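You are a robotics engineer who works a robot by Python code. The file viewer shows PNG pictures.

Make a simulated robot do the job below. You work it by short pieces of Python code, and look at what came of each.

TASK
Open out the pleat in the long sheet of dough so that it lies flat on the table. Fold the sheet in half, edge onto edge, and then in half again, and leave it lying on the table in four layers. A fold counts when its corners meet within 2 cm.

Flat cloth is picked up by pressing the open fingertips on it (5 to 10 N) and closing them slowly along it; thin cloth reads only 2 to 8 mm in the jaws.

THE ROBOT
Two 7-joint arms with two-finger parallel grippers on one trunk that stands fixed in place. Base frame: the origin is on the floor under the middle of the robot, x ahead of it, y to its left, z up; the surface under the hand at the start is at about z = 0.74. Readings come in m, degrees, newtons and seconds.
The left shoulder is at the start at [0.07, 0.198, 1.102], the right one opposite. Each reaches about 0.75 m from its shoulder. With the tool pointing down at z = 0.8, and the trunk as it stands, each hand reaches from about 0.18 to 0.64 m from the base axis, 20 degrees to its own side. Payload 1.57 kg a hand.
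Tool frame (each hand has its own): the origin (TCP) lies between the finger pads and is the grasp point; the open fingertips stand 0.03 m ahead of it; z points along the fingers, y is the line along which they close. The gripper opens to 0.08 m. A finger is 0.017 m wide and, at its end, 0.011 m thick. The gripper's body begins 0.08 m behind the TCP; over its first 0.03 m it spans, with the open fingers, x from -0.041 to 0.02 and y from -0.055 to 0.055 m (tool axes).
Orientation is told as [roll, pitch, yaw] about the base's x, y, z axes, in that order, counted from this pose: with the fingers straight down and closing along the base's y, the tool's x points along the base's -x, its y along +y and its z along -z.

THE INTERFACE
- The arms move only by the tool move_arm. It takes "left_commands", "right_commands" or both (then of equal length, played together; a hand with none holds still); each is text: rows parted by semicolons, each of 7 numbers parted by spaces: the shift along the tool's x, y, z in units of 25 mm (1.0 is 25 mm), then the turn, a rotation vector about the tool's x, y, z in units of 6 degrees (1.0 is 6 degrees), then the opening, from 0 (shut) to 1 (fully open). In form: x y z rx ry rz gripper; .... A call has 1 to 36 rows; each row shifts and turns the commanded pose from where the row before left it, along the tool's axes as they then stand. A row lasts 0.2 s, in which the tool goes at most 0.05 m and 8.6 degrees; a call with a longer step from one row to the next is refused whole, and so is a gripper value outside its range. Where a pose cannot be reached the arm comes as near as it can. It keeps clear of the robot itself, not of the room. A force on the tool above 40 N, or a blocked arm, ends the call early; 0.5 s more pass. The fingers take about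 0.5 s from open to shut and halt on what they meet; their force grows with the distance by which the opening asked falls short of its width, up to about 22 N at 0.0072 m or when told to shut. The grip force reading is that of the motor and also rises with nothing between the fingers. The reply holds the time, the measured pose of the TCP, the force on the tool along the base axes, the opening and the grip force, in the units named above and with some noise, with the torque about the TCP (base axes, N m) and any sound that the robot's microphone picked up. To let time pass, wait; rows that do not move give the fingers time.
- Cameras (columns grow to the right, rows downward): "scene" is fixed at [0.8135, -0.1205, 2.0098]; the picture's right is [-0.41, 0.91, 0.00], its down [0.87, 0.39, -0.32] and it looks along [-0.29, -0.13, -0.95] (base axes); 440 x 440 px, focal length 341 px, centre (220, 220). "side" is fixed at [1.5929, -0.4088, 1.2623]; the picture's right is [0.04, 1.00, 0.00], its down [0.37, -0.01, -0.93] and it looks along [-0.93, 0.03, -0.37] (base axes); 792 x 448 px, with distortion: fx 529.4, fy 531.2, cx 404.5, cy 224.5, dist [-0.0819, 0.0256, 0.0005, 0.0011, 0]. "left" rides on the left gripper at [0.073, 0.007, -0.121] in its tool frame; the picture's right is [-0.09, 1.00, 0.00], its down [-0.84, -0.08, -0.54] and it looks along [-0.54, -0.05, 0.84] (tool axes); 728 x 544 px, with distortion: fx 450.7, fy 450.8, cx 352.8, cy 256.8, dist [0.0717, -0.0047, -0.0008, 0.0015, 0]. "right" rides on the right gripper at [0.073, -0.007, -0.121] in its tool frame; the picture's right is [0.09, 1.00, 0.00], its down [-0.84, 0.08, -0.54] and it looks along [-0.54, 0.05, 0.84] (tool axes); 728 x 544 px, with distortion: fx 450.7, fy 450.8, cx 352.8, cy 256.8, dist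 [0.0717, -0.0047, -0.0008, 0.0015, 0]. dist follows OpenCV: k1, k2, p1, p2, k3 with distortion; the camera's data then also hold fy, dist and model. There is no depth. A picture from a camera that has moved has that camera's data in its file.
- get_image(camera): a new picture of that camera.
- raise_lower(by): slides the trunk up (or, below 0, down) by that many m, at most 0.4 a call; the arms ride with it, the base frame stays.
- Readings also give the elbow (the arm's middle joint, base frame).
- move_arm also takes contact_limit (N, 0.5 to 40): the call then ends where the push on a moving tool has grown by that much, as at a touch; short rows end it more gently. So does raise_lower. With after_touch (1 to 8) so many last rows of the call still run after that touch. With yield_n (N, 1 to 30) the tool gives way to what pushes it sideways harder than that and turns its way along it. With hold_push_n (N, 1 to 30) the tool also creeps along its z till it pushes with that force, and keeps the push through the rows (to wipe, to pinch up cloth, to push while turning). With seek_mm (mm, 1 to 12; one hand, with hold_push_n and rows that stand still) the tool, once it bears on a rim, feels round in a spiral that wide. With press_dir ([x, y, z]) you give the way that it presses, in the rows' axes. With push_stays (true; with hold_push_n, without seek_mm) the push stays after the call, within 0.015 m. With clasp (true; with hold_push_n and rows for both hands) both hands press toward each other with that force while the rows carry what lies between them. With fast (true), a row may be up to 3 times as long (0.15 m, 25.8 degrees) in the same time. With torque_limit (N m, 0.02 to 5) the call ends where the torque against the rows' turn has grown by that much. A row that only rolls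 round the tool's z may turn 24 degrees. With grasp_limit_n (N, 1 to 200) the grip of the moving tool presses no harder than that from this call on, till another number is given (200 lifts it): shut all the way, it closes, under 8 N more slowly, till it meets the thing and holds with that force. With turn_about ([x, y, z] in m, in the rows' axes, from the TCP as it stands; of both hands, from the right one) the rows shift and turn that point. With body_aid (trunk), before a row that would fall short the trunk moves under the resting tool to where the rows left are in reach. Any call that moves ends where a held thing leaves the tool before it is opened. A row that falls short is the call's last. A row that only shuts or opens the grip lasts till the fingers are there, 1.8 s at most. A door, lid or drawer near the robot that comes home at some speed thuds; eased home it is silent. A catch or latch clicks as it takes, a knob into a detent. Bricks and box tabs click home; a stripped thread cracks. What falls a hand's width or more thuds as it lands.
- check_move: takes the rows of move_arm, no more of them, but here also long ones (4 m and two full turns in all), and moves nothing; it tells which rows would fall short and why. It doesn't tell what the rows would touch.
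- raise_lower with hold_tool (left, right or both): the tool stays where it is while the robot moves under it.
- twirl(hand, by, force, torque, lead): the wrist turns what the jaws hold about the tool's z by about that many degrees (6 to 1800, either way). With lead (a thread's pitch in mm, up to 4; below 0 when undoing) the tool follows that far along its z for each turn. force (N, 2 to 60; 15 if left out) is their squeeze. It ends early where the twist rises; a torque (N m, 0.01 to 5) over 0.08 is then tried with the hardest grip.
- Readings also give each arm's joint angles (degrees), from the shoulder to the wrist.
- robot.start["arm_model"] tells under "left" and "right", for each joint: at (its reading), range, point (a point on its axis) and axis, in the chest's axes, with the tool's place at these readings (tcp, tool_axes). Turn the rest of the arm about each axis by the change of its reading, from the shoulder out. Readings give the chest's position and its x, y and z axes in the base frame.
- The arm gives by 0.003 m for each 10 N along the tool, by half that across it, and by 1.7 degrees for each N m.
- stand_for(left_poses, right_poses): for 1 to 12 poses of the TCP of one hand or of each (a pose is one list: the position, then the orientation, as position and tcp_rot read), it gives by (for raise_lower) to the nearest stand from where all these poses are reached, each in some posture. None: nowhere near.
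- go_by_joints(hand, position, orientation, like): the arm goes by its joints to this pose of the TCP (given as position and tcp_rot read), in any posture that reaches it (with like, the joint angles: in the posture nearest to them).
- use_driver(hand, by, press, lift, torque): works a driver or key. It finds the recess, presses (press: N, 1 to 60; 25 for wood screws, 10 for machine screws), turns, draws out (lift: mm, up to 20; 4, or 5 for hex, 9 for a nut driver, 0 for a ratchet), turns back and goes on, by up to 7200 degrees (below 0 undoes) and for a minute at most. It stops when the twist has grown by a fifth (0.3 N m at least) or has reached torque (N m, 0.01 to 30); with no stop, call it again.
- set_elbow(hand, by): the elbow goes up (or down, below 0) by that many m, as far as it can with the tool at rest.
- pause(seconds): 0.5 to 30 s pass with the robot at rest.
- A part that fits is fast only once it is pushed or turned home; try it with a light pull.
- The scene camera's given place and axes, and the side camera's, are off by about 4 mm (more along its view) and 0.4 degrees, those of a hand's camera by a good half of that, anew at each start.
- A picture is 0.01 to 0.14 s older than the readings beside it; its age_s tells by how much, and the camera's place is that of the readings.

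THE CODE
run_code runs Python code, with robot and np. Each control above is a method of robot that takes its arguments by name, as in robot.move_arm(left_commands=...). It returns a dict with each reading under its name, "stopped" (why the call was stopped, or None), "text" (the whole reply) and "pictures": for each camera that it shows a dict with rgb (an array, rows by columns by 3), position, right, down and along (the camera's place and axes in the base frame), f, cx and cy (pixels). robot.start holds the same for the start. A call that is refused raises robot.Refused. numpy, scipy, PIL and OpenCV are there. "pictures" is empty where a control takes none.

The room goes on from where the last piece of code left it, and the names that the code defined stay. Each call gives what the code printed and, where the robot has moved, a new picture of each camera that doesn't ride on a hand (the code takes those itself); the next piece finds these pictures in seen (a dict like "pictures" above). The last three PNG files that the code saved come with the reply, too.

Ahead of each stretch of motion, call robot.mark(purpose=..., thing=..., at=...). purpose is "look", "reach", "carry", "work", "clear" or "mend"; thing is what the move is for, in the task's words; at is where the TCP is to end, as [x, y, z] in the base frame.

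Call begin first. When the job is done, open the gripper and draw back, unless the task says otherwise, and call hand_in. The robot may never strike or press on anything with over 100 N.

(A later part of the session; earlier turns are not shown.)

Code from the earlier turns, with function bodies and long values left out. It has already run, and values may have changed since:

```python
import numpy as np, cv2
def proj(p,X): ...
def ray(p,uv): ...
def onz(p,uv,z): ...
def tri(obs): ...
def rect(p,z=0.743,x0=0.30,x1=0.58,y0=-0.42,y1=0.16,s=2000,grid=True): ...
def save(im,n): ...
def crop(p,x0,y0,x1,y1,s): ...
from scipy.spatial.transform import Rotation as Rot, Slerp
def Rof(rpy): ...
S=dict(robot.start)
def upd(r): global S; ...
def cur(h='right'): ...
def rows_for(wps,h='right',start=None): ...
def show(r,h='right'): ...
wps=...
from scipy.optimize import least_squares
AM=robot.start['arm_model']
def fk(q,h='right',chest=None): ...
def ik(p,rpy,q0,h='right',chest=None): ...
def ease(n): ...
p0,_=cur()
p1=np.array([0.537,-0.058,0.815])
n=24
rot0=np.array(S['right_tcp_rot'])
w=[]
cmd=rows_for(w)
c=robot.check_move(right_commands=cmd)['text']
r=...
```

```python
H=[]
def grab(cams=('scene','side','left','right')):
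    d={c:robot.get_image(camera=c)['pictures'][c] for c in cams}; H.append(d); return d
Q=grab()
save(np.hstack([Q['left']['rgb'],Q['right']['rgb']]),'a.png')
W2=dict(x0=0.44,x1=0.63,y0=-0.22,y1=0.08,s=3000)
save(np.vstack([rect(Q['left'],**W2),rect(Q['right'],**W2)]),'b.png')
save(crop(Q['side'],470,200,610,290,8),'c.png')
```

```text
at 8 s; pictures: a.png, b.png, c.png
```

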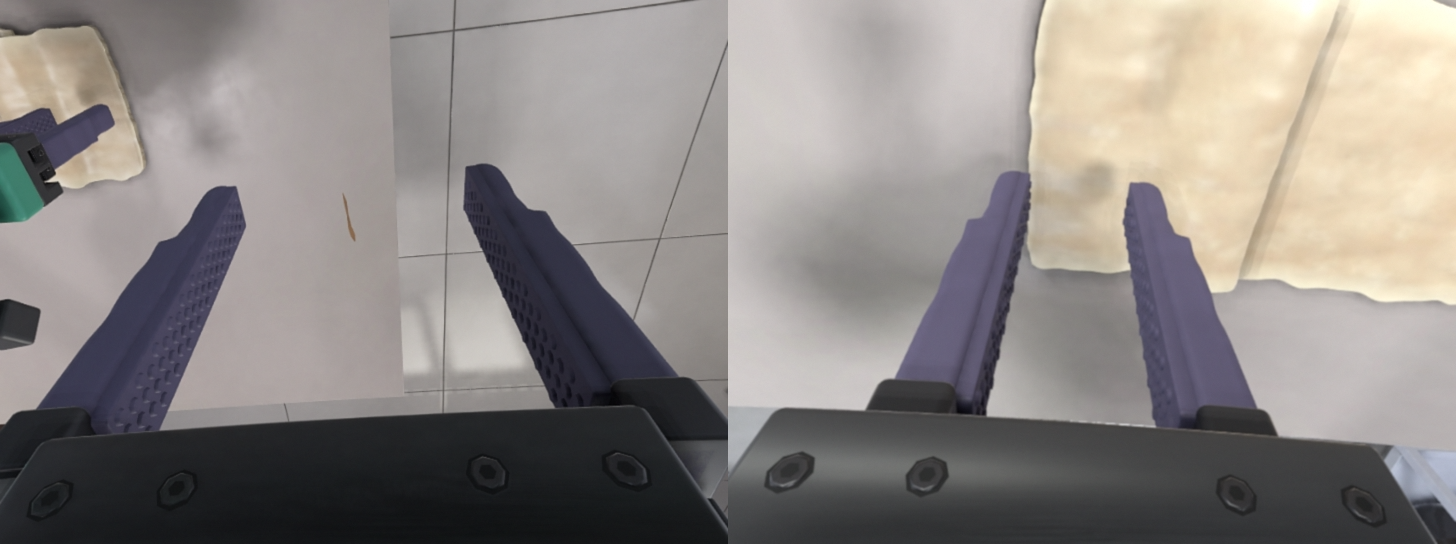

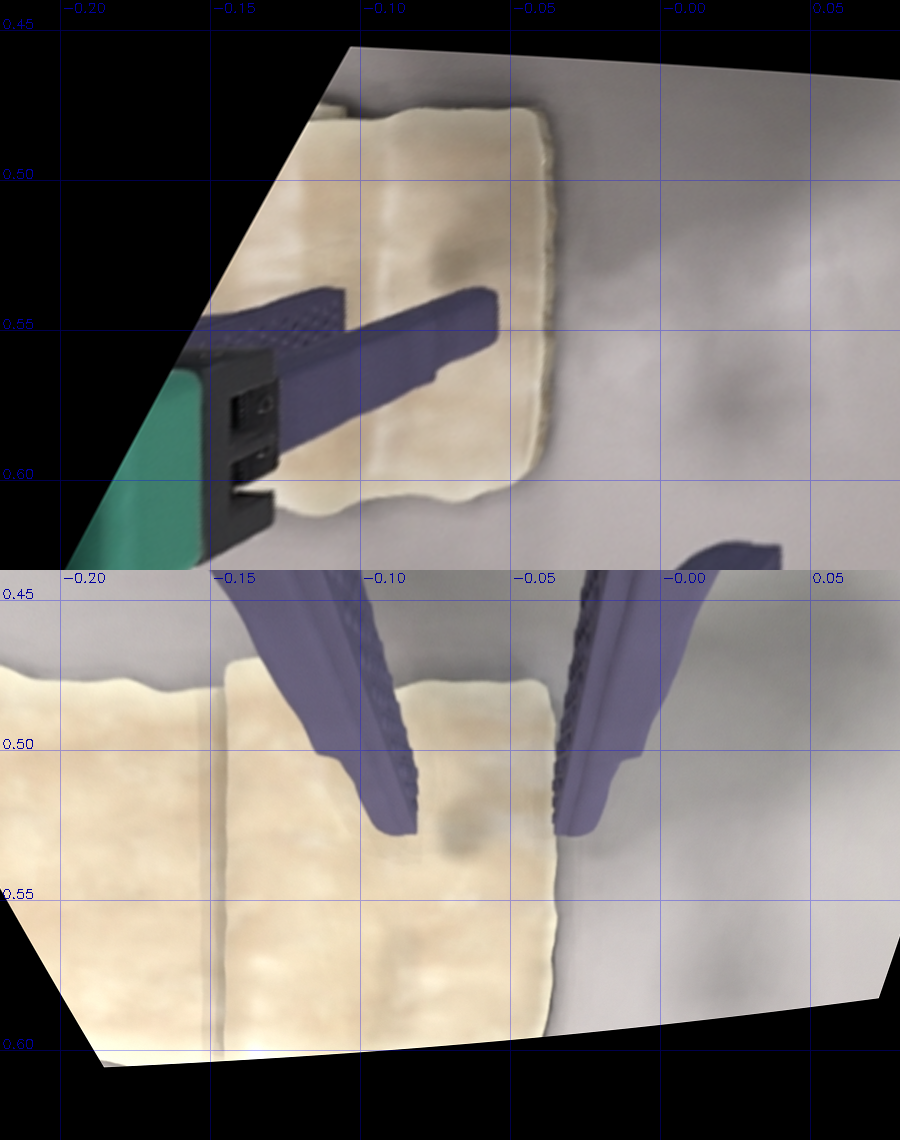

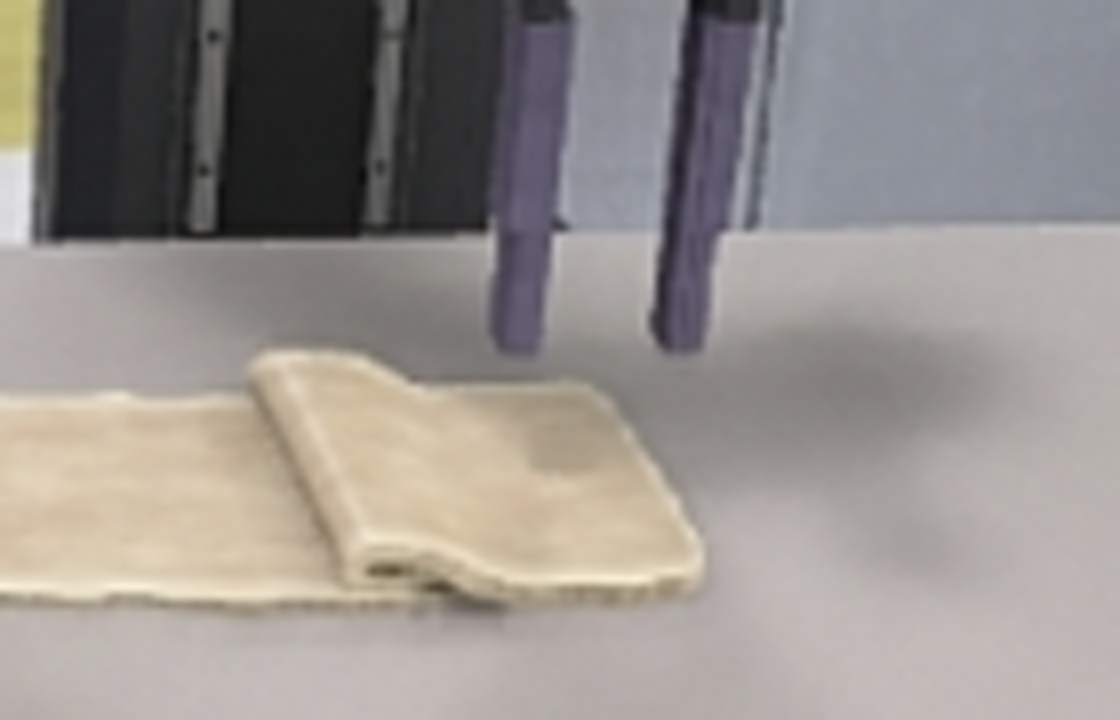

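```python
def T(tilt=0,yaw=0): return [-tilt,0,-180+yaw]
robot.mark(purpose='reach',thing='square end of the sheet of dough',at=[0.540,-0.060,0.772])
w=[([0.539,-0.059,0.802],T(),0.42),([0.540,-0.060,0.790],T(),0.42),([0.540,-0.060,0.782],T(),0.42)]+[([0.540,-0.060,z],T(),0.42) for z in np.arange(0.779,0.7645,-0.002)]
r=upd(robot.move_arm(right_commands=rows_for(w),contact_limit=3.5)); show(r); print(r['text'])
Q=grab()
save(np.hstack([Q['left']['rgb'],Q['right']['rgb']]),'a.png')
save(crop(Q['side'],470,200,610,290,8),'c.png')
```

```text
t 10.7 stop stopped in row 9 (right hand): the force on the tool changed by as much as was asked; the commanded pose now lies on the row's line, as far along as the tool got pos [0.5397, -0.0597, 0.7751] rot [0.2, 0.0, -179.9] F [-0.1, 0.2, 1.7] M [0.0, -0.05, 0.0] w 0.034 gf 0.0 J [92.4, 16.3, -99.1, 50.7, -83.2, 85.1, 33.9] chest [0.0036, 0.0003, 1.0016]
time_s: 10.7
left_position: [0.5215, 0.1678, 1.0395]
left_tcp_rot: [0.0, 0.2, 0.2]
left_ft_force: [-0.4, -0.1, 0.4]
left_moment: [-0.01, -0.04, 0.03]
left_width: 0.0798
left_gripper_force: 0.1
left_joint angles: [119.9, 25.7, -87.4, 64.3, 108.9, -115.1, 43.6]
left_elbow: [0.2751, 0.2835, 1.1218]
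right_position: [0.5397, -0.0597, 0.7751]
right_tcp_rot: [0.2, 0.0, -179.9]
right_ft_force: [-0.1, 0.2, 1.7]
right_moment: [0.0, -0.05, 0.0]
right_width: 0.034
right_gripper_force: 0.0
right_joint angles: [92.4, 16.3, -99.1, 50.7, -83.2, 85.1, 33.9]
right_elbow: [0.3186, -0.243, 1.0093]
right joints allow a turn about the tool's z of: [140.0, -200.0]
trunk travel left (down, up): [-0.576, 0.364]
chest position: [0.0036, 0.0003, 1.0016]
chest axes: [[1.0, 0.0, -0.0031], [0.0, 1.0, -0.0003], [0.0031, 0.0003, 1.0]]
stopped in row 9 (right hand): the force on the tool changed by as much as was asked; the commanded pose now lies on the row's line, as far along as the tool got
at 11 s; pictures: scene, side, a.png, c.png
```

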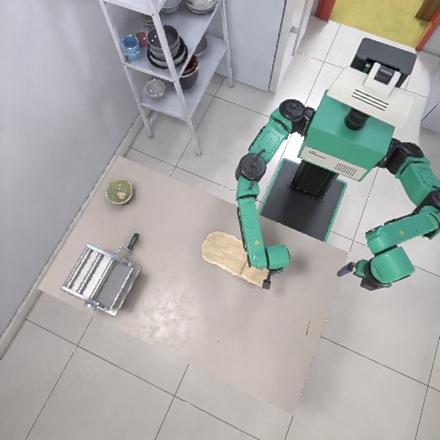

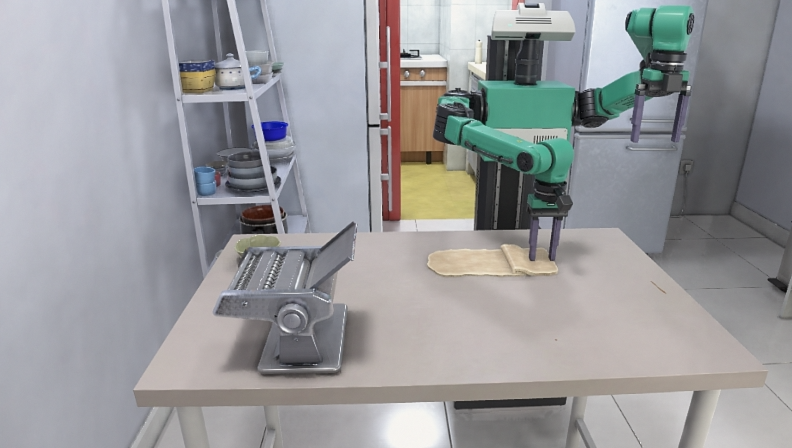

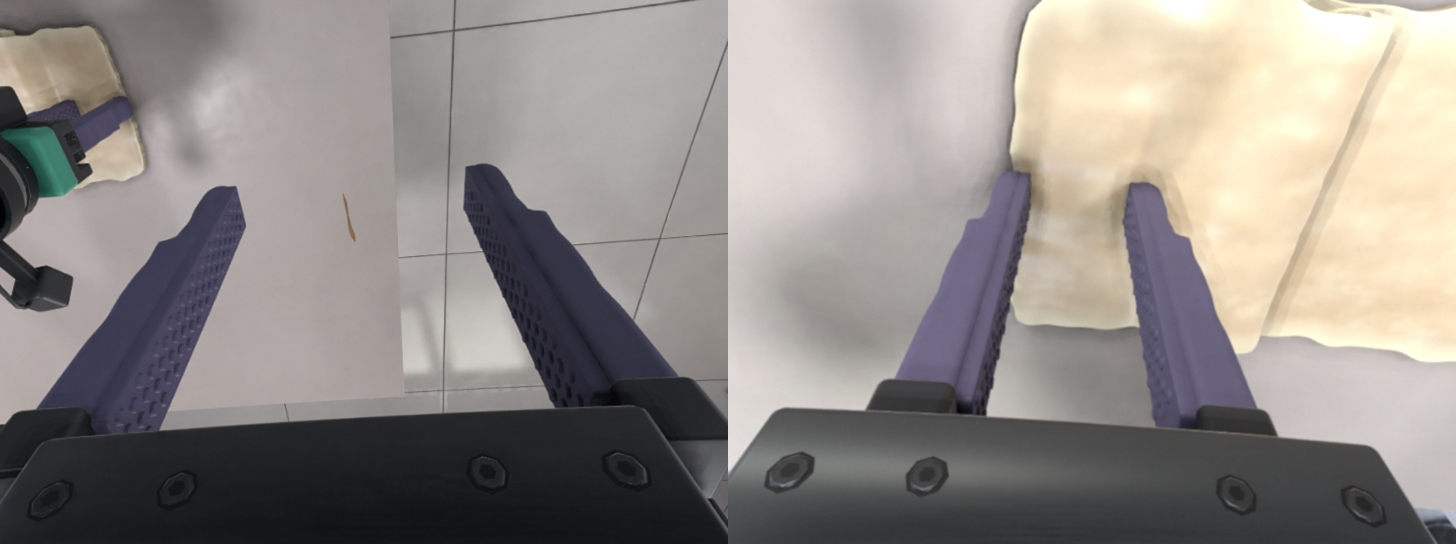

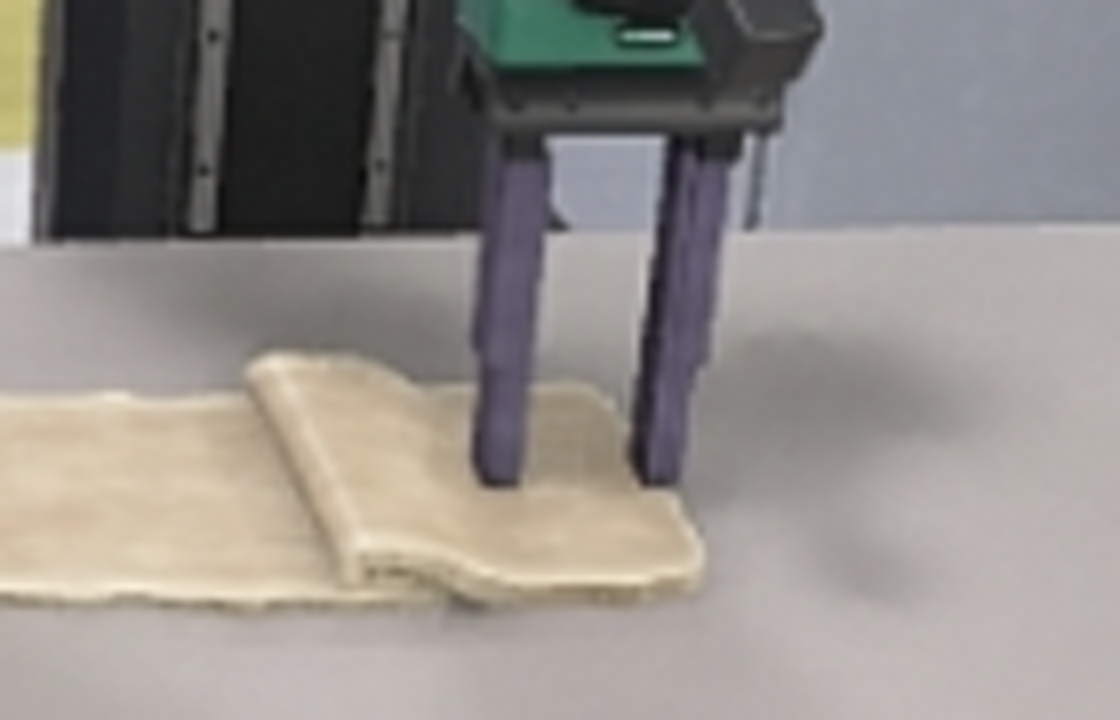

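```python
robot.mark(purpose='reach',thing='square end of the sheet of dough',at=[0.540,-0.060,0.774])
gs=[0.42]*4+list(np.linspace(0.42,0,11)[1:])+[0,0]
r=upd(robot.move_arm(right_commands='; '.join('0 0 0 0 0 0 %.3f'%g for g in gs),hold_push_n=7,grasp_limit_n=12)); show(r); print(r['text'][-400:])
def look(x0=470,x1=610,y0=200,y1=290,s=8):
    Q=grab()
    save(np.hstack([Q['left']['rgb'],Q['right']['rgb']]),'a.png')
    save(crop(Q['side'],x0,y0,x1,y1,s),'c.png'); return Q
Q=look()
```

```text
t 14.2 stop None pos [0.5401, -0.0607, 0.7743] rot [-0.1, 0.3, -179.9] F [-0.3, -1.3, 8.2] M [-0.02, 0.04, 0.03] w 0.0067 gf 16.2 J [92.2, 16.7, -98.9, 50.9, -83.2, 84.6, 33.6] chest [0.0024, -0.0002, 1.0018]
: [-0.02, 0.04, 0.03]
right_width: 0.0067
right_gripper_force: 16.2
right_joint angles: [92.2, 16.7, -98.9, 50.9, -83.2, 84.6, 33.6]
right_elbow: [0.3163, -0.2463, 1.0062]
right joints allow a turn about the tool's z of: [140.0, -200.0]
trunk travel left (down, up): [-0.576, 0.364]
chest position: [0.0024, -0.0002, 1.0018]
chest axes: [[1.0, 0.0, -0.002], [0.0, 1.0, -0.0002], [0.002, 0.0002, 1.0]]
at 14 s; pictures: scene, side, a.png, c.png
```

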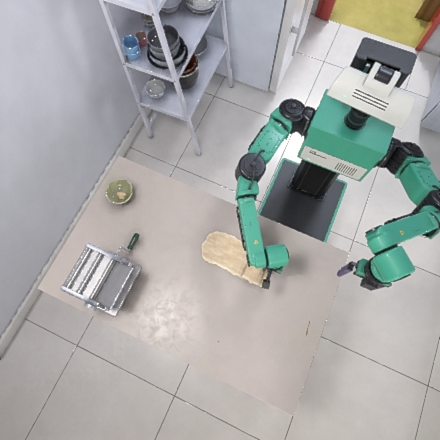

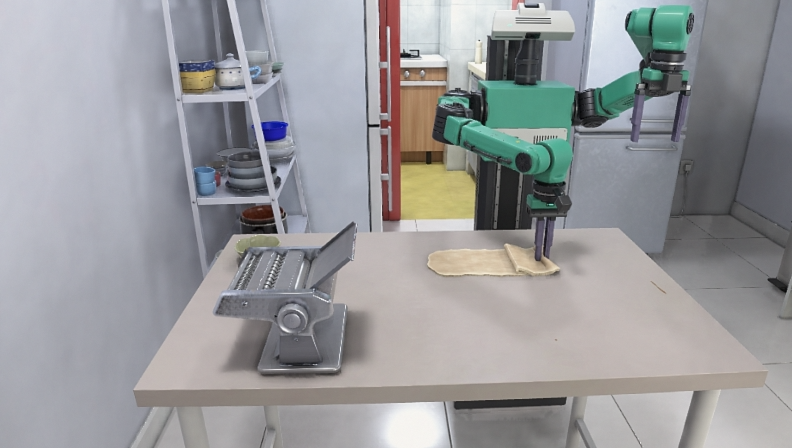

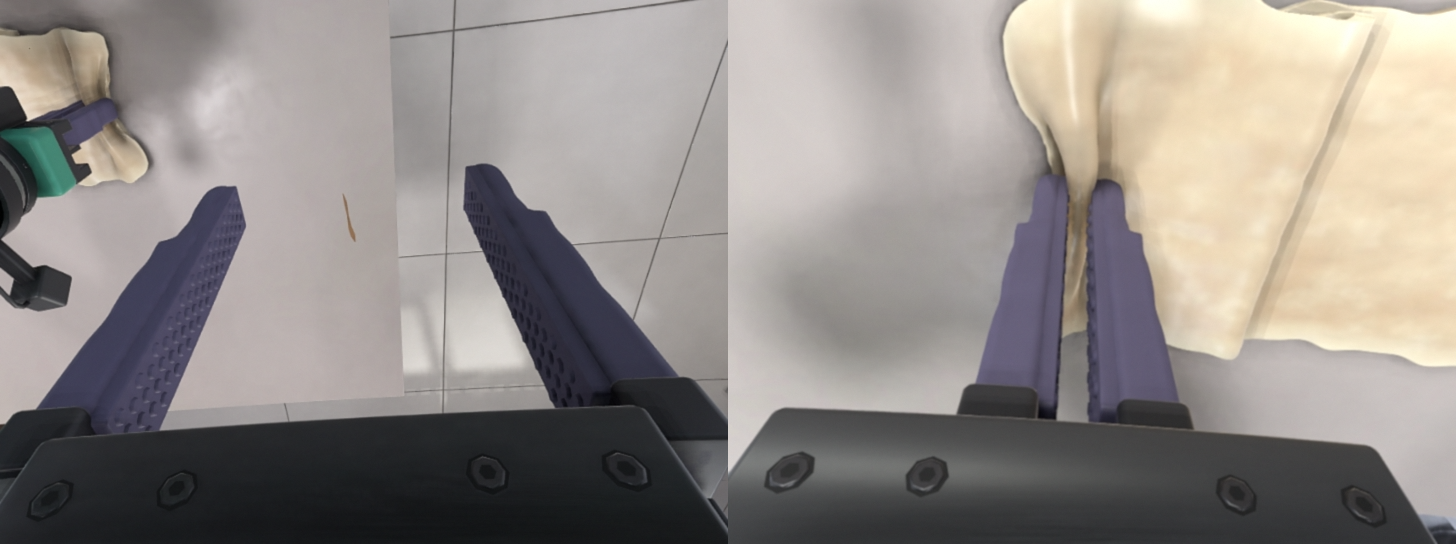

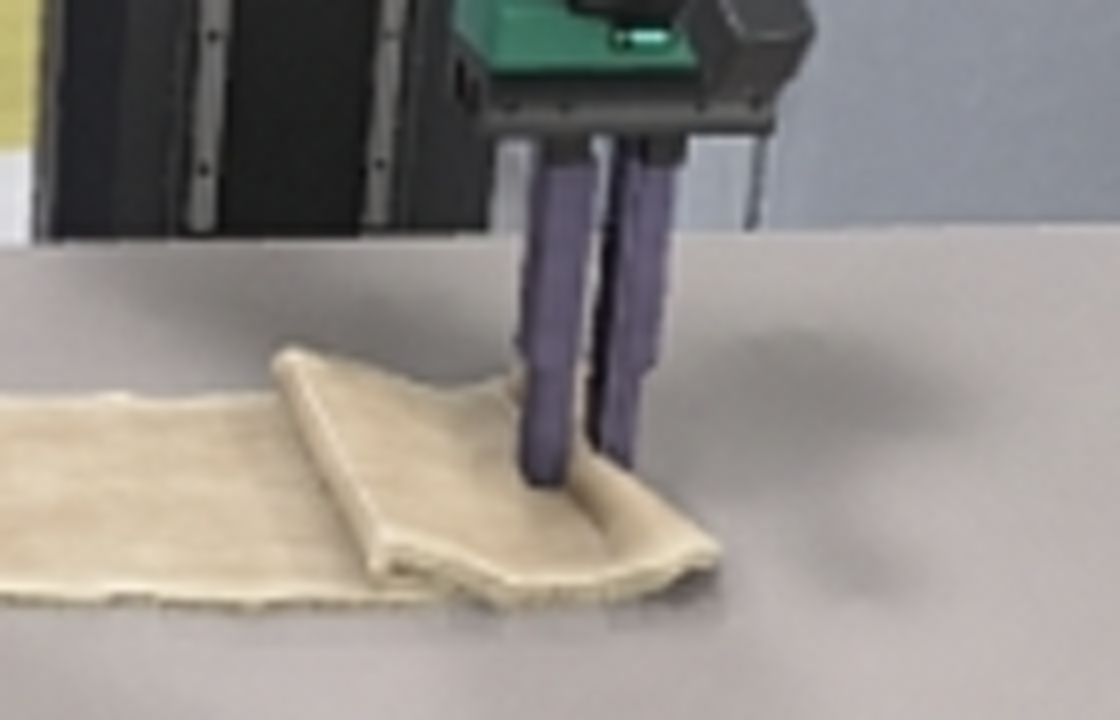

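```python
robot.mark(purpose='work',thing='pleat in the sheet of dough',at=[0.540,0.004,0.790])
pts=[(-0.060,0.781),(-0.057,0.789),(-0.052,0.797),(-0.046,0.803),(-0.039,0.807),(-0.032,0.808),(-0.025,0.807),(-0.018,0.804),(-0.012,0.801),(-0.007,0.797),(-0.002,0.793),(0.001,0.790)]
r=upd(robot.move_arm(right_commands=rows_for([([0.540,y,z],T(),0) for y,z in pts]))); show(r)
Q=look(415,625,200,290,6)
```

```text
t 16.9 stop None pos [0.5385, 0.0022, 0.7871] rot [0.1, -0.3, -179.9] F [0.1, -0.9, -0.3] M [-0.01, 0.01, 0.01] w 0.0066 gf 15.9 J [92.5, 3.4, -98.1, 38.6, -82.2, 87.3, 34.8] chest [0.004, 0.0005, 1.0022]
at 17 s; pictures: scene, side, a.png, c.png
```

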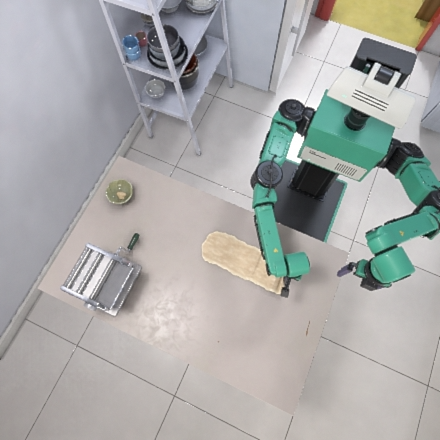

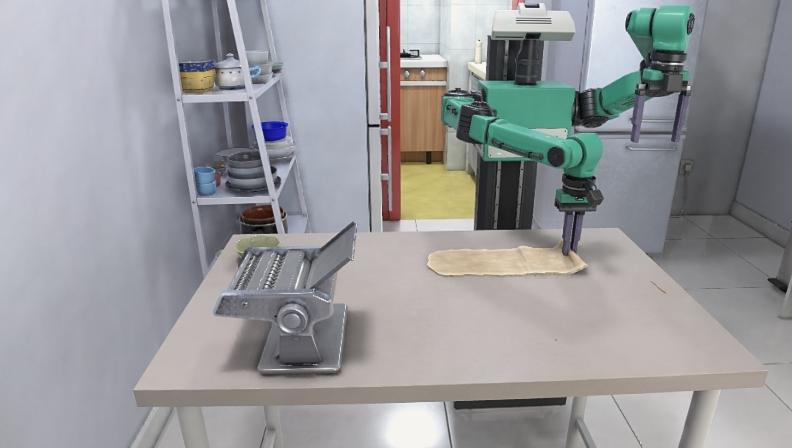

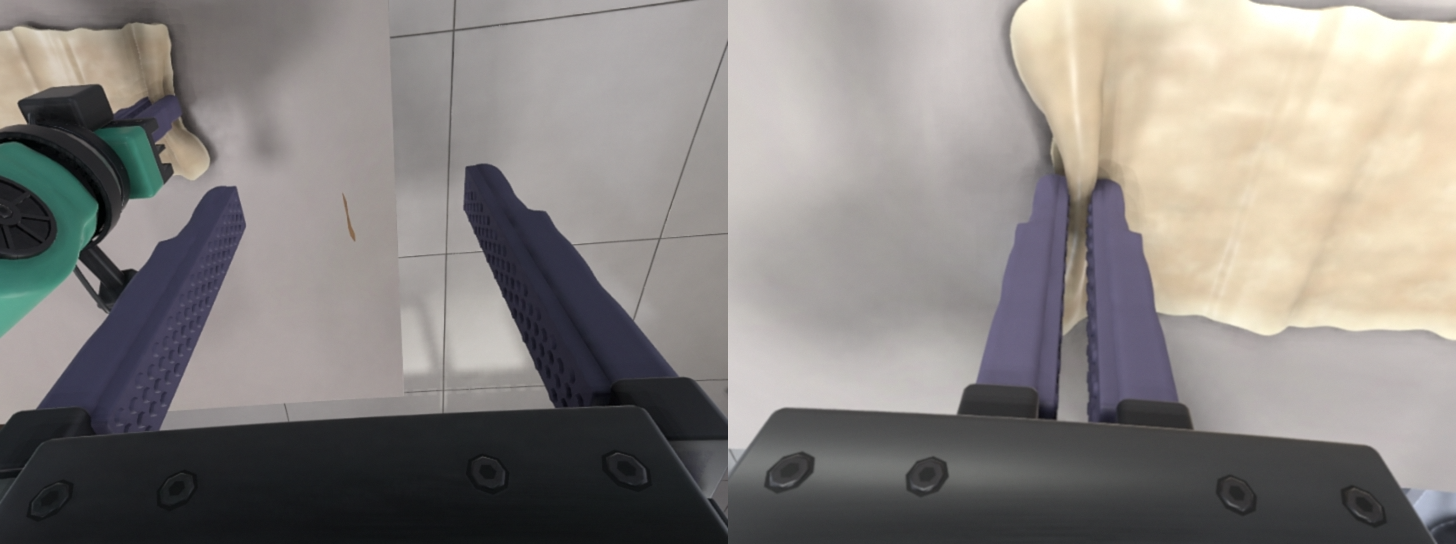

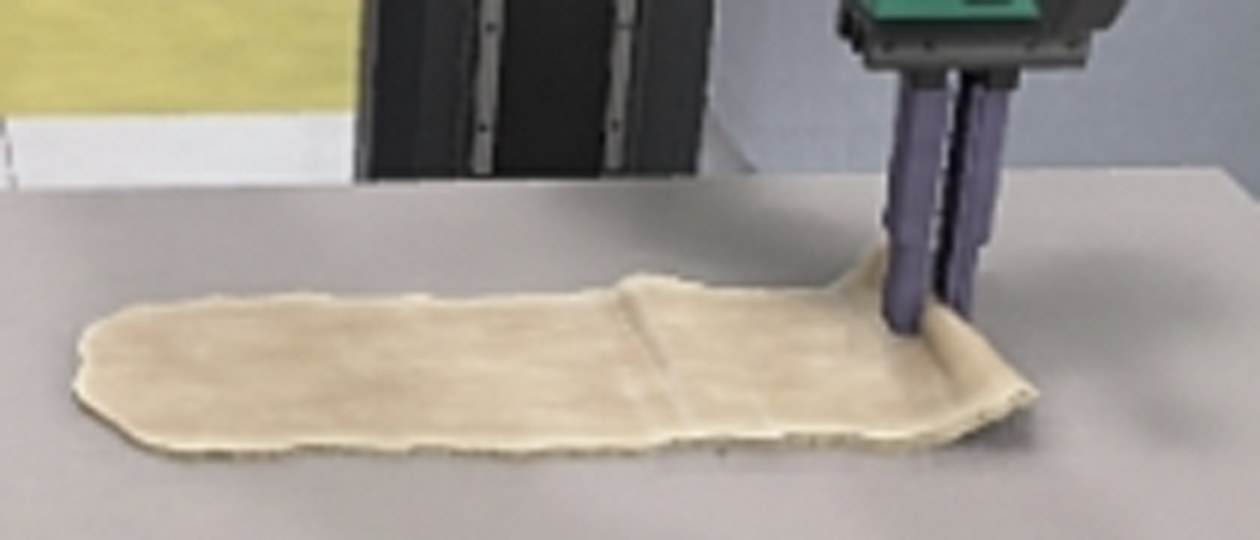

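```python
robot.mark(purpose='work',thing='pleat in the sheet of dough',at=[0.540,0.010,0.778])
w=[([0.539,0.005,0.785],T(),0),([0.5395,0.008,0.782],T(),0),([0.540,0.010,0.779],T(),0),([0.540,0.0105,0.7775],T(),0)]
r=upd(robot.move_arm(right_commands=rows_for(w))); show(r)
robot.mark(purpose='clear',thing='square end of the sheet of dough',at=[0.540,0.024,0.805])
w=[([0.540,0.012,0.7775],T(),0.15),([0.540,0.015,0.7775],T(),0.24),([0.540,0.019,0.778],T(),0.33),([0.540,0.022,0.779],T(),0.42),([0.540,0.024,0.784],T(),0.42),([0.540,0.024,0.794],T(),0.42),([0.540,0.024,0.805],T(),0.42)]
r=upd(robot.move_arm(right_commands=rows_for(w))); show(r)
Q=look(415,625,200,290,6)
```

```text
t 18.0 stop None pos [0.5408, 0.0108, 0.7778] rot [0.1, 0.0, 179.7] F [-0.1, -1.3, 1.0] M [-0.01, 0.0, 0.02] w 0.0066 gf 16.4 J [91.4, 1.2, -98.4, 36.1, -82.5, 86.1, 34.9] chest [0.0039, 0.0004, 1.0023]
t 20.4 stop None pos [0.539, 0.0225, 0.8047] rot [0.1, 0.1, -179.8] F [1.0, -0.6, 0.1] M [-0.01, -0.01, -0.02] w 0.0337 gf 0.0 J [94.1, -1.4, -97.4, 33.9, -81.7, 89.0, 34.6] chest [0.0039, 0.0006, 1.0022]
at 20 s; pictures: scene, side, a.png, c.png
```

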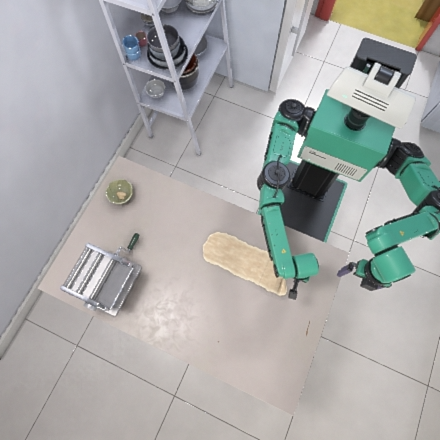

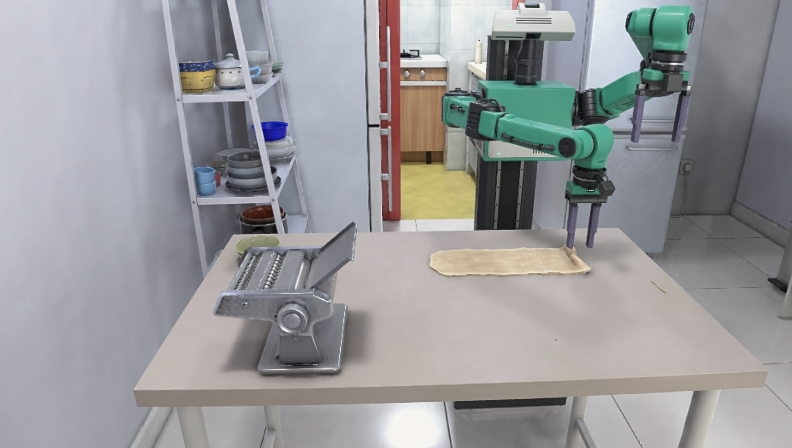

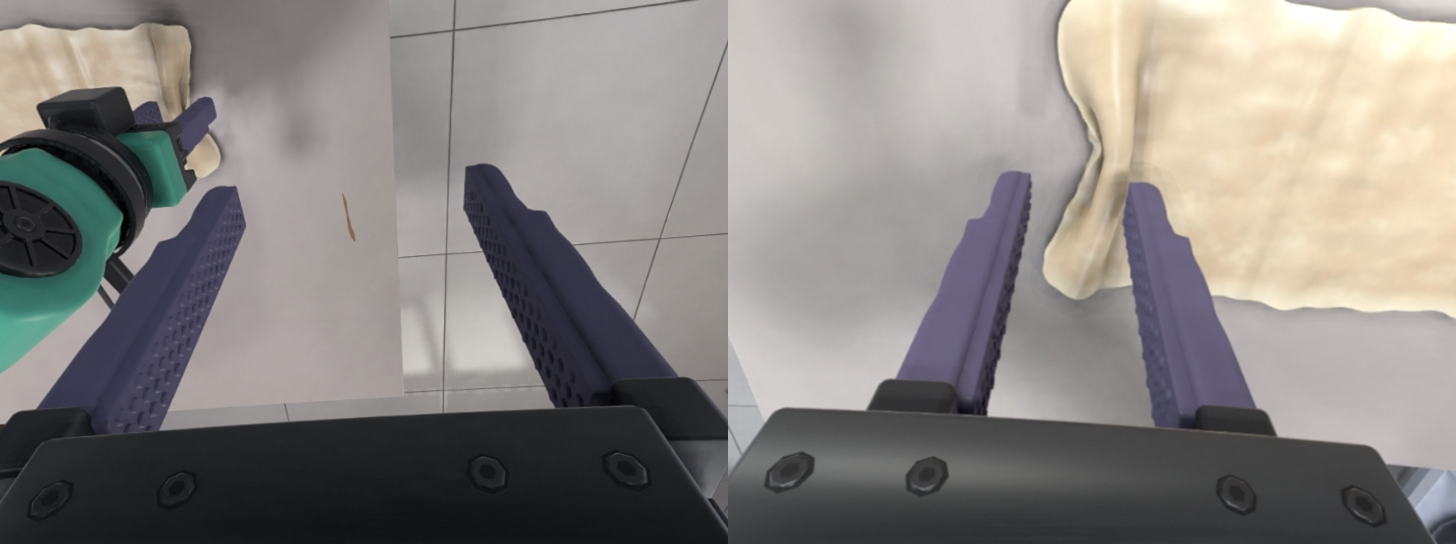

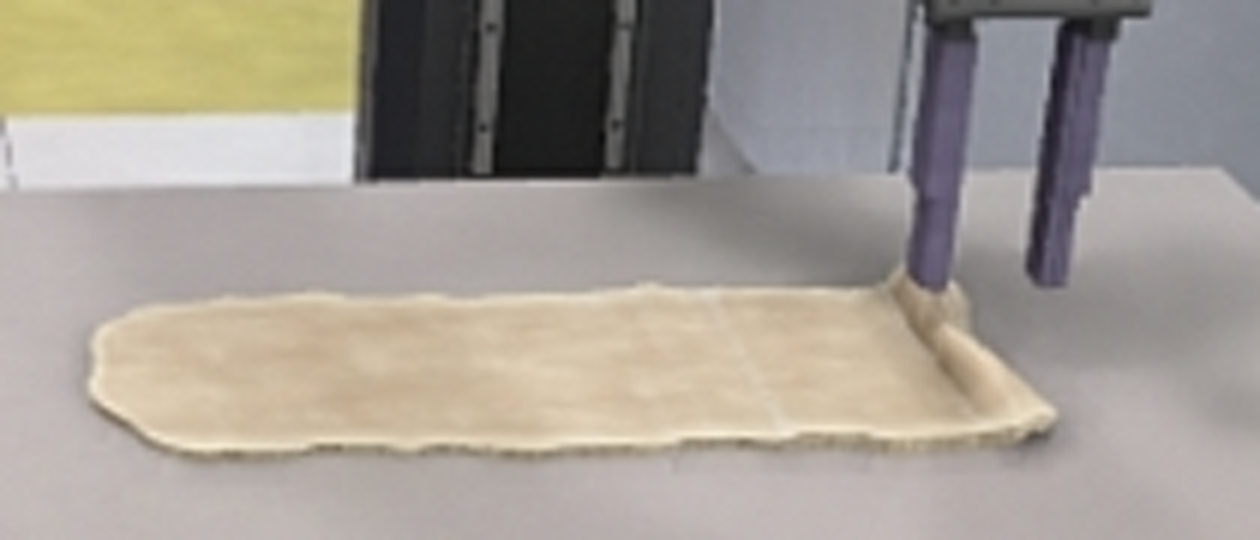

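```python
Qprev=Q
Q=grab()
ZT=0.744
W2=dict(x0=0.44,x1=0.63,y0=-0.15,y1=0.08,s=4000,z=ZT)
save(np.vstack([rect(Q['left'],**W2),rect(Q['right'],**W2)]),'b.png')
W=dict(x0=0.43,x1=0.67,y0=-0.42,y1=0.16,z=ZT)
save(np.vstack([rect(Q['scene'],**W),rect(Q['side'],**W)]),'a.png')
save(np.hstack([crop(Q['right'],280,0,480,320,3),crop(Q['side'],550,230,610,290,16)]),'c.png')
```

```text
at 20 s; pictures: b.png, a.png, c.png
```

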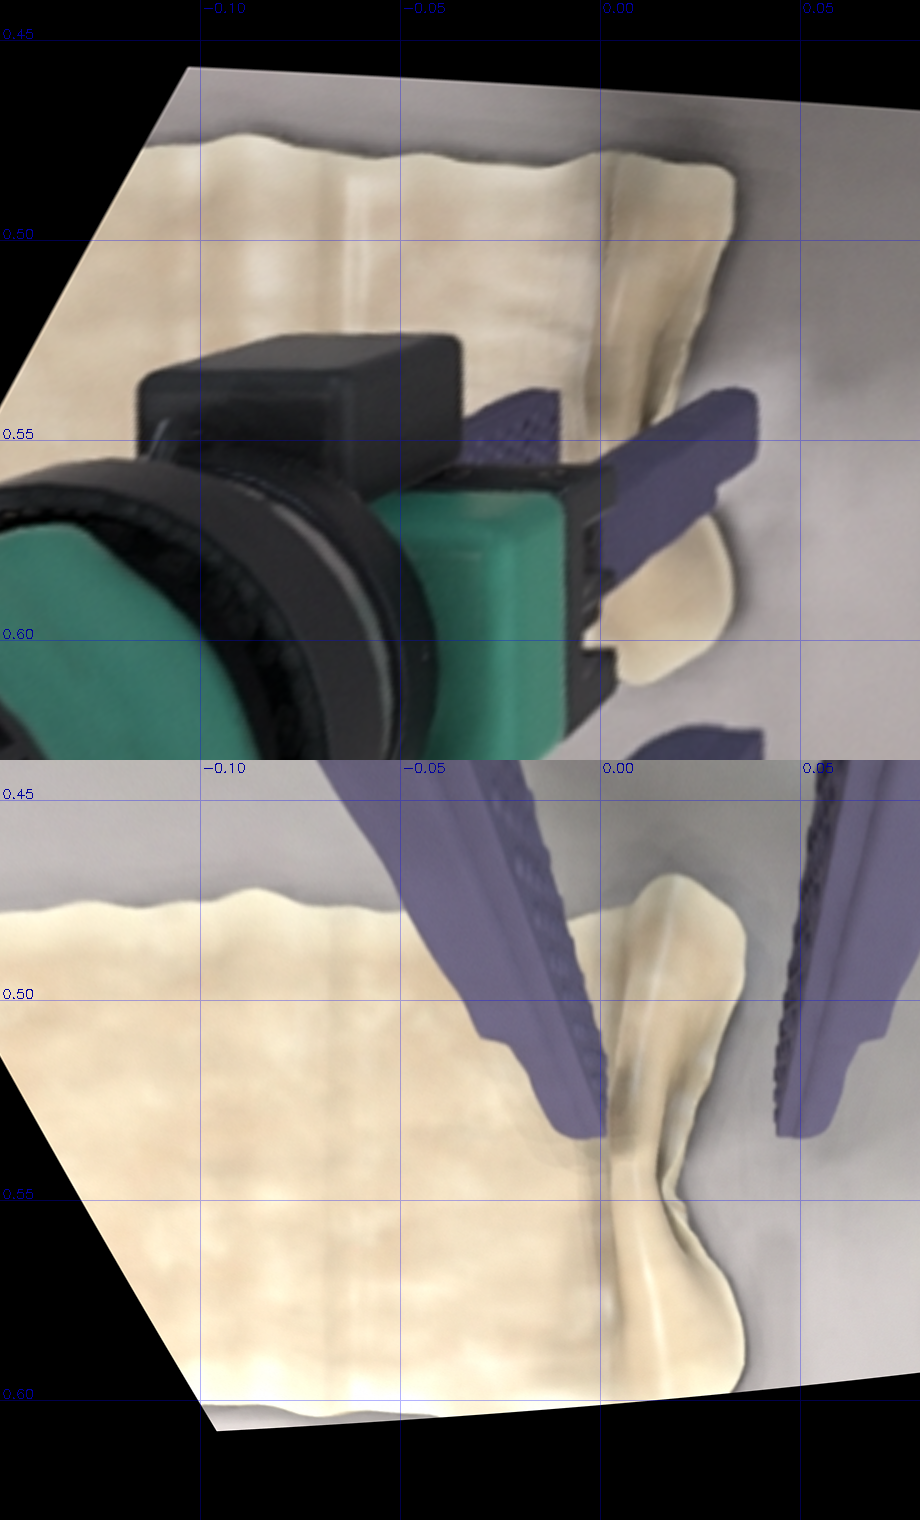

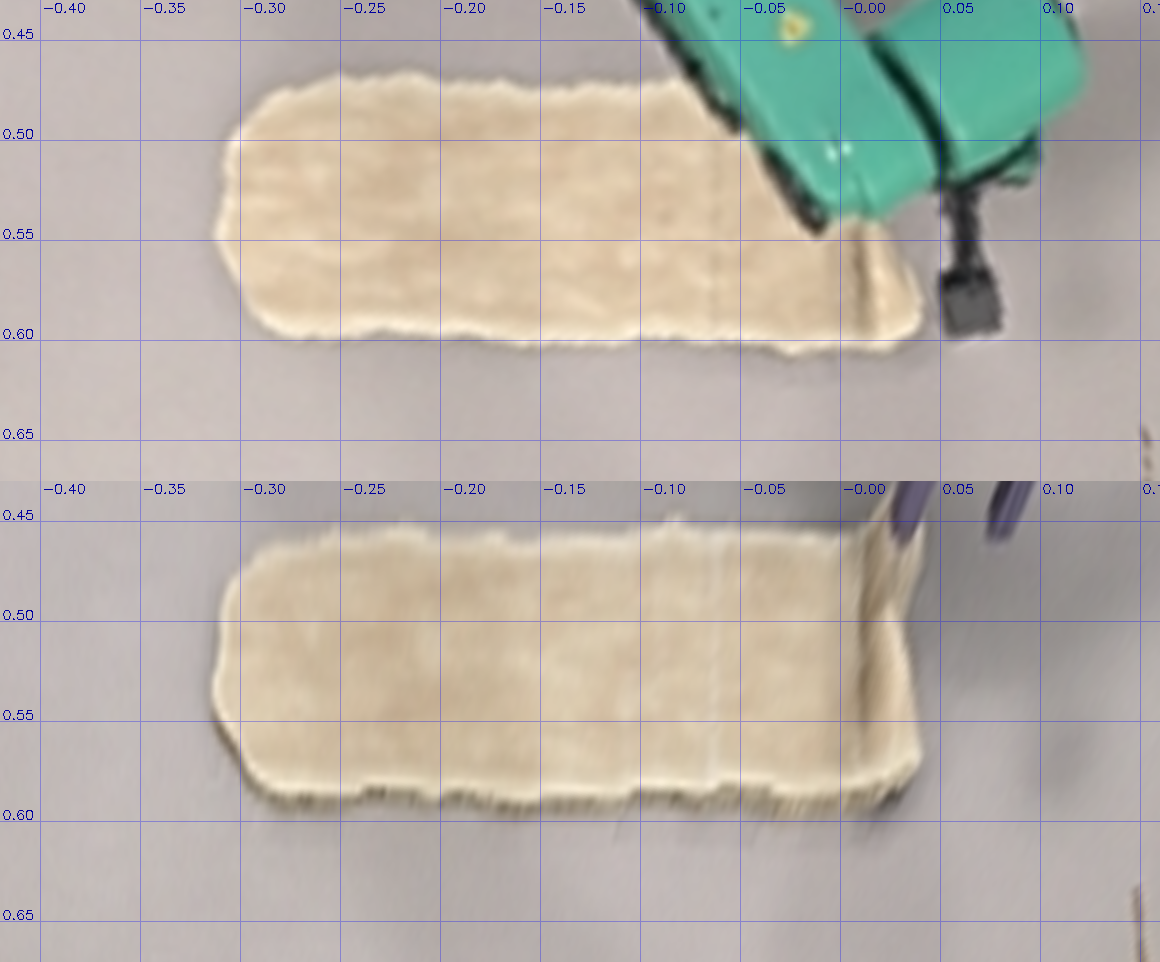

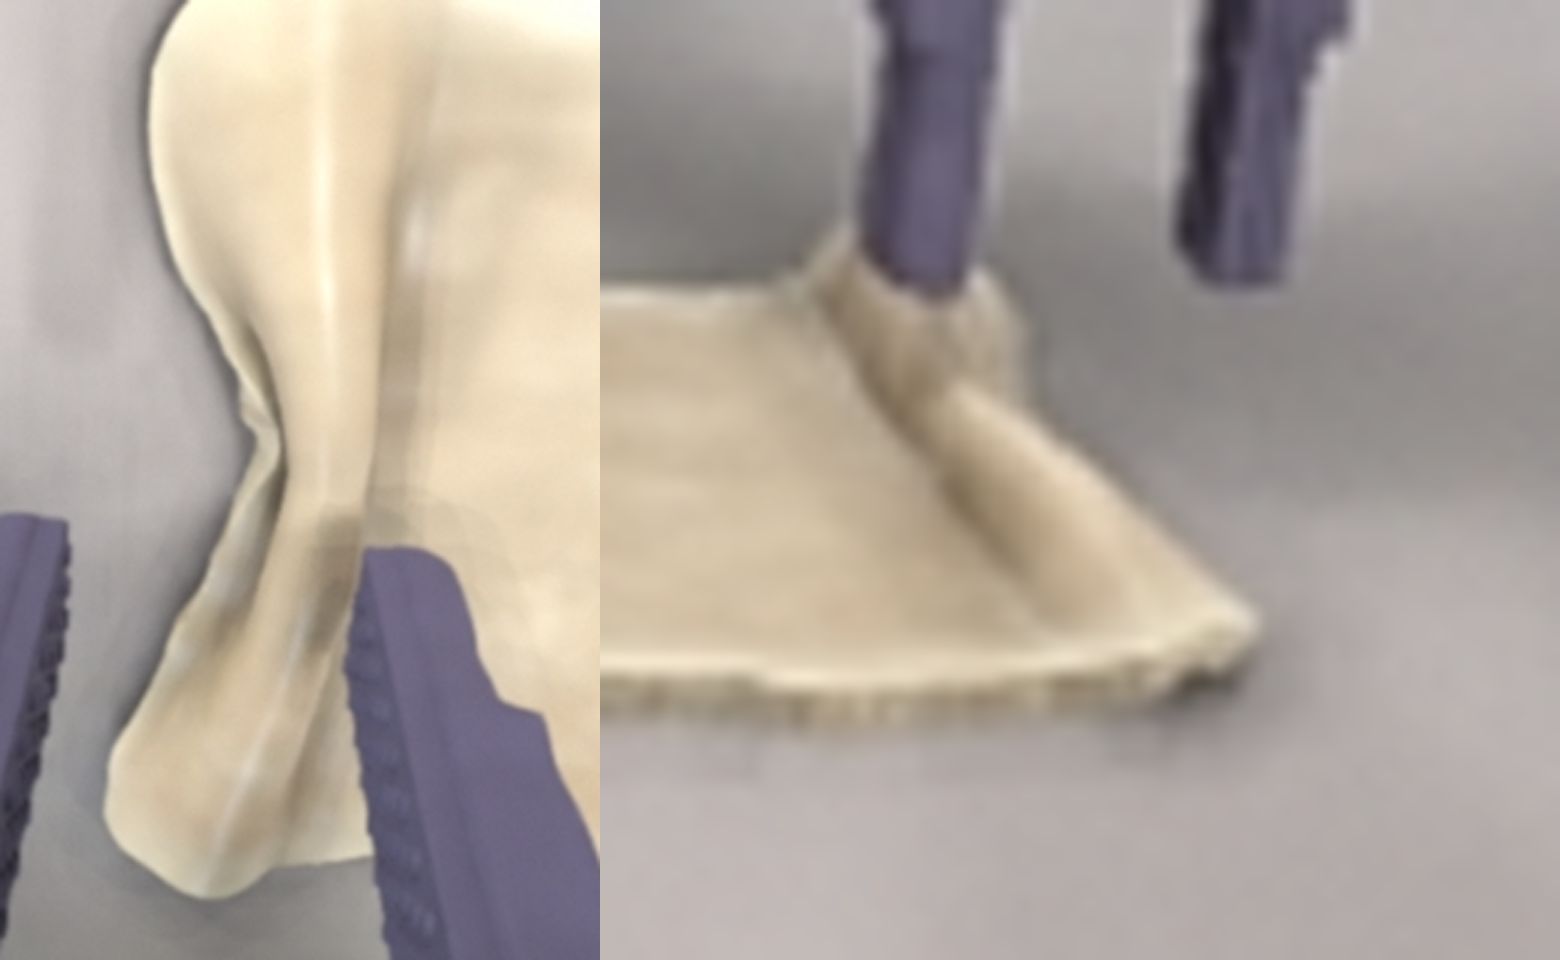

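```python
robot.mark(purpose='mend',thing='pinch ridge at the square end of the sheet of dough',at=[0.529,0.0098,0.775])
g=0.195
w=[([0.536,0.018,0.803],T(),0.33),([0.532,0.013,0.800],T(),0.25),([0.530,0.0105,0.796],T(),g),([0.529,0.0098,0.793],T(),g)]
r=upd(robot.move_arm(right_commands=rows_for(w))); show(r)
Q=grab()
p=Q['right']; im=p['rgb'].copy()
pos,R=cur(); wd=S['right_width']
im=crop(p,260,60,460,330,4)
def mk(im,p,X,x0,y0,s,c=(255,0,0)):
    u=(proj(p,np.array(X))-[x0,y0]+0.5)*s; cv2.circle(im,(int(u[0]),int(u[1])),3,c,-1)
for dz,c in [(0,(255,0,0)),(0.775-pos[2],(0,160,0))]:
  for sx in (-0.0085,0.0085):
    for sy in (-1,1):
        for t in (0,0.011): mk(im,p,pos+[sx,sy*(wd/2+t),-0.03+dz],260,60,4,c)
save(im,'a.png')
```

```text
t 21.7 stop None pos [0.5304, 0.0104, 0.7908] rot [-0.1, 0.0, 179.9] F [-0.3, 0.1, -0.1] M [0.0, 0.02, -0.02] w 0.0153 gf 0.1 J [93.3, 4.8, -97.6, 43.5, -82.3, 87.1, 38.4] chest [0.0038, 0.0004, 1.0022]
at 22 s; pictures: scene, side, a.png
```

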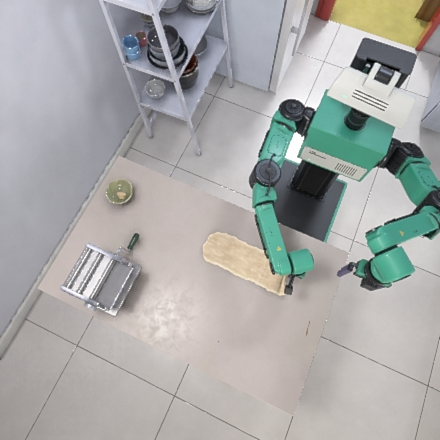

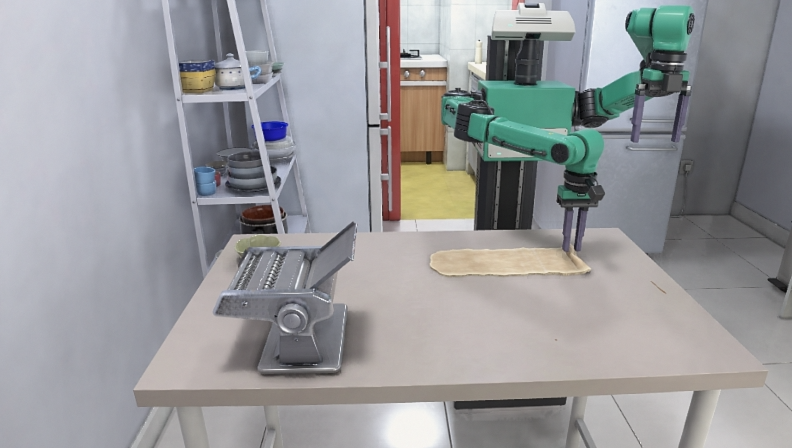

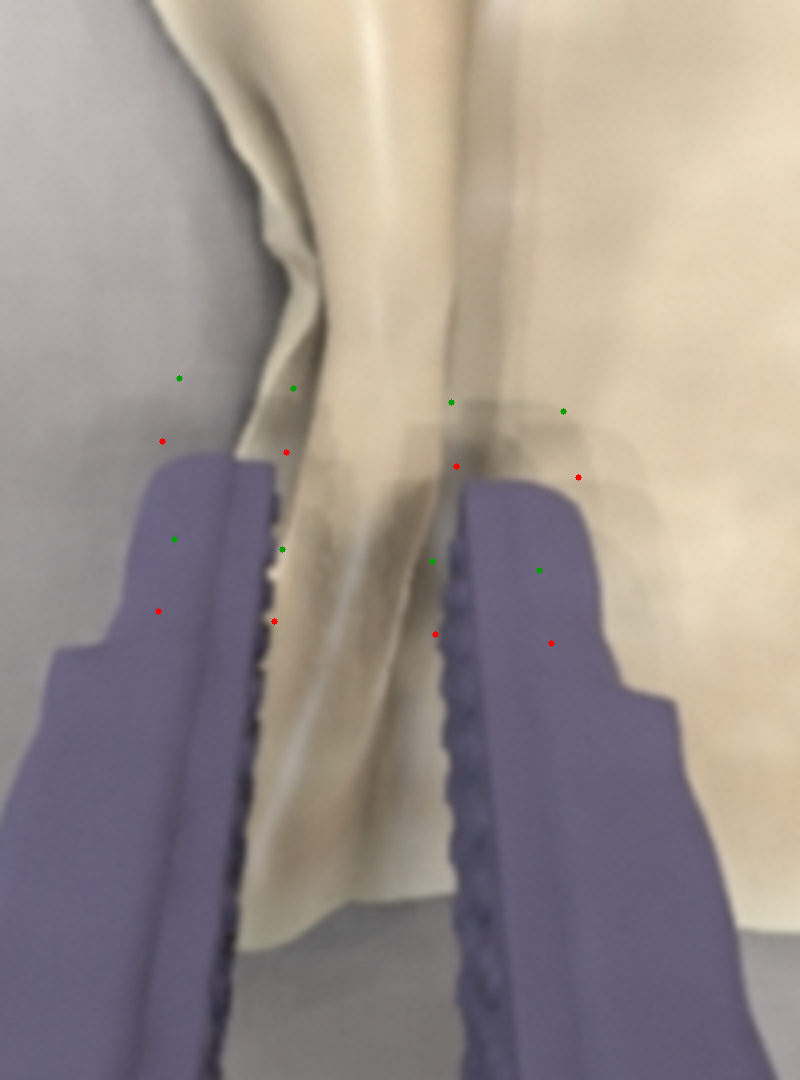

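```python
w=[([0.529,0.0100,0.786],T(),g),([0.5285,0.0100,0.781],T(),g)]+[([0.5285,0.0100,z],T(),g) for z in np.arange(0.779,0.770,-0.002)]
r=upd(robot.move_arm(right_commands=rows_for(w),contact_limit=4)); show(r)
Q=grab(['right']); i1=crop(Q['right'],260,30,460,330,3)
# tool y points to base -y
rows=['0 0 0 0 0 0 %.3f'%g]*4
gg=g
for i in range(6):
    gg+=0.04; rows.append('0 %.4f 0 0 0 0 %.3f'%(-0.0016/0.025,gg))
rows+=['0 0 0 0 0 0 %.3f'%gg]*2
r=upd(robot.move_arm(right_commands='; '.join(rows),hold_push_n=6)); show(r)
Q=look(415,625,200,290,6)
save(np.hstack([i1,crop(Q['right'],260,30,460,330,3)]),'b.png')
```

```text
t 23.9 stop stopped in row 7 (right hand): the force on the tool changed by as much as was asked; the commanded pose now lies on the row's line, as far along as the tool got pos [0.5273, 0.0095, 0.7747] rot [-0.1, 0.0, 179.9] F [0.3, 0.2, 2.4] M [-0.03, 0.0, -0.02] w 0.0153 gf 0.1 J [91.6, 5.1, -98.2, 44.1, -83.0, 85.3, 38.8] chest [0.0035, 0.0004, 1.0022]
t 26.5 stop None pos [0.5268, 0.0176, 0.7743] rot [0.2, 0.2, 179.9] F [0.5, -2.1, 4.5] M [-0.08, 0.0, 0.0] w 0.0345 gf 0.1 J [91.4, 2.6, -98.4, 41.6, -83.1, 85.5, 38.9] chest [0.0032, -0.0001, 1.0026]
at 27 s; pictures: scene, side, a.png, c.png, b.png
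```

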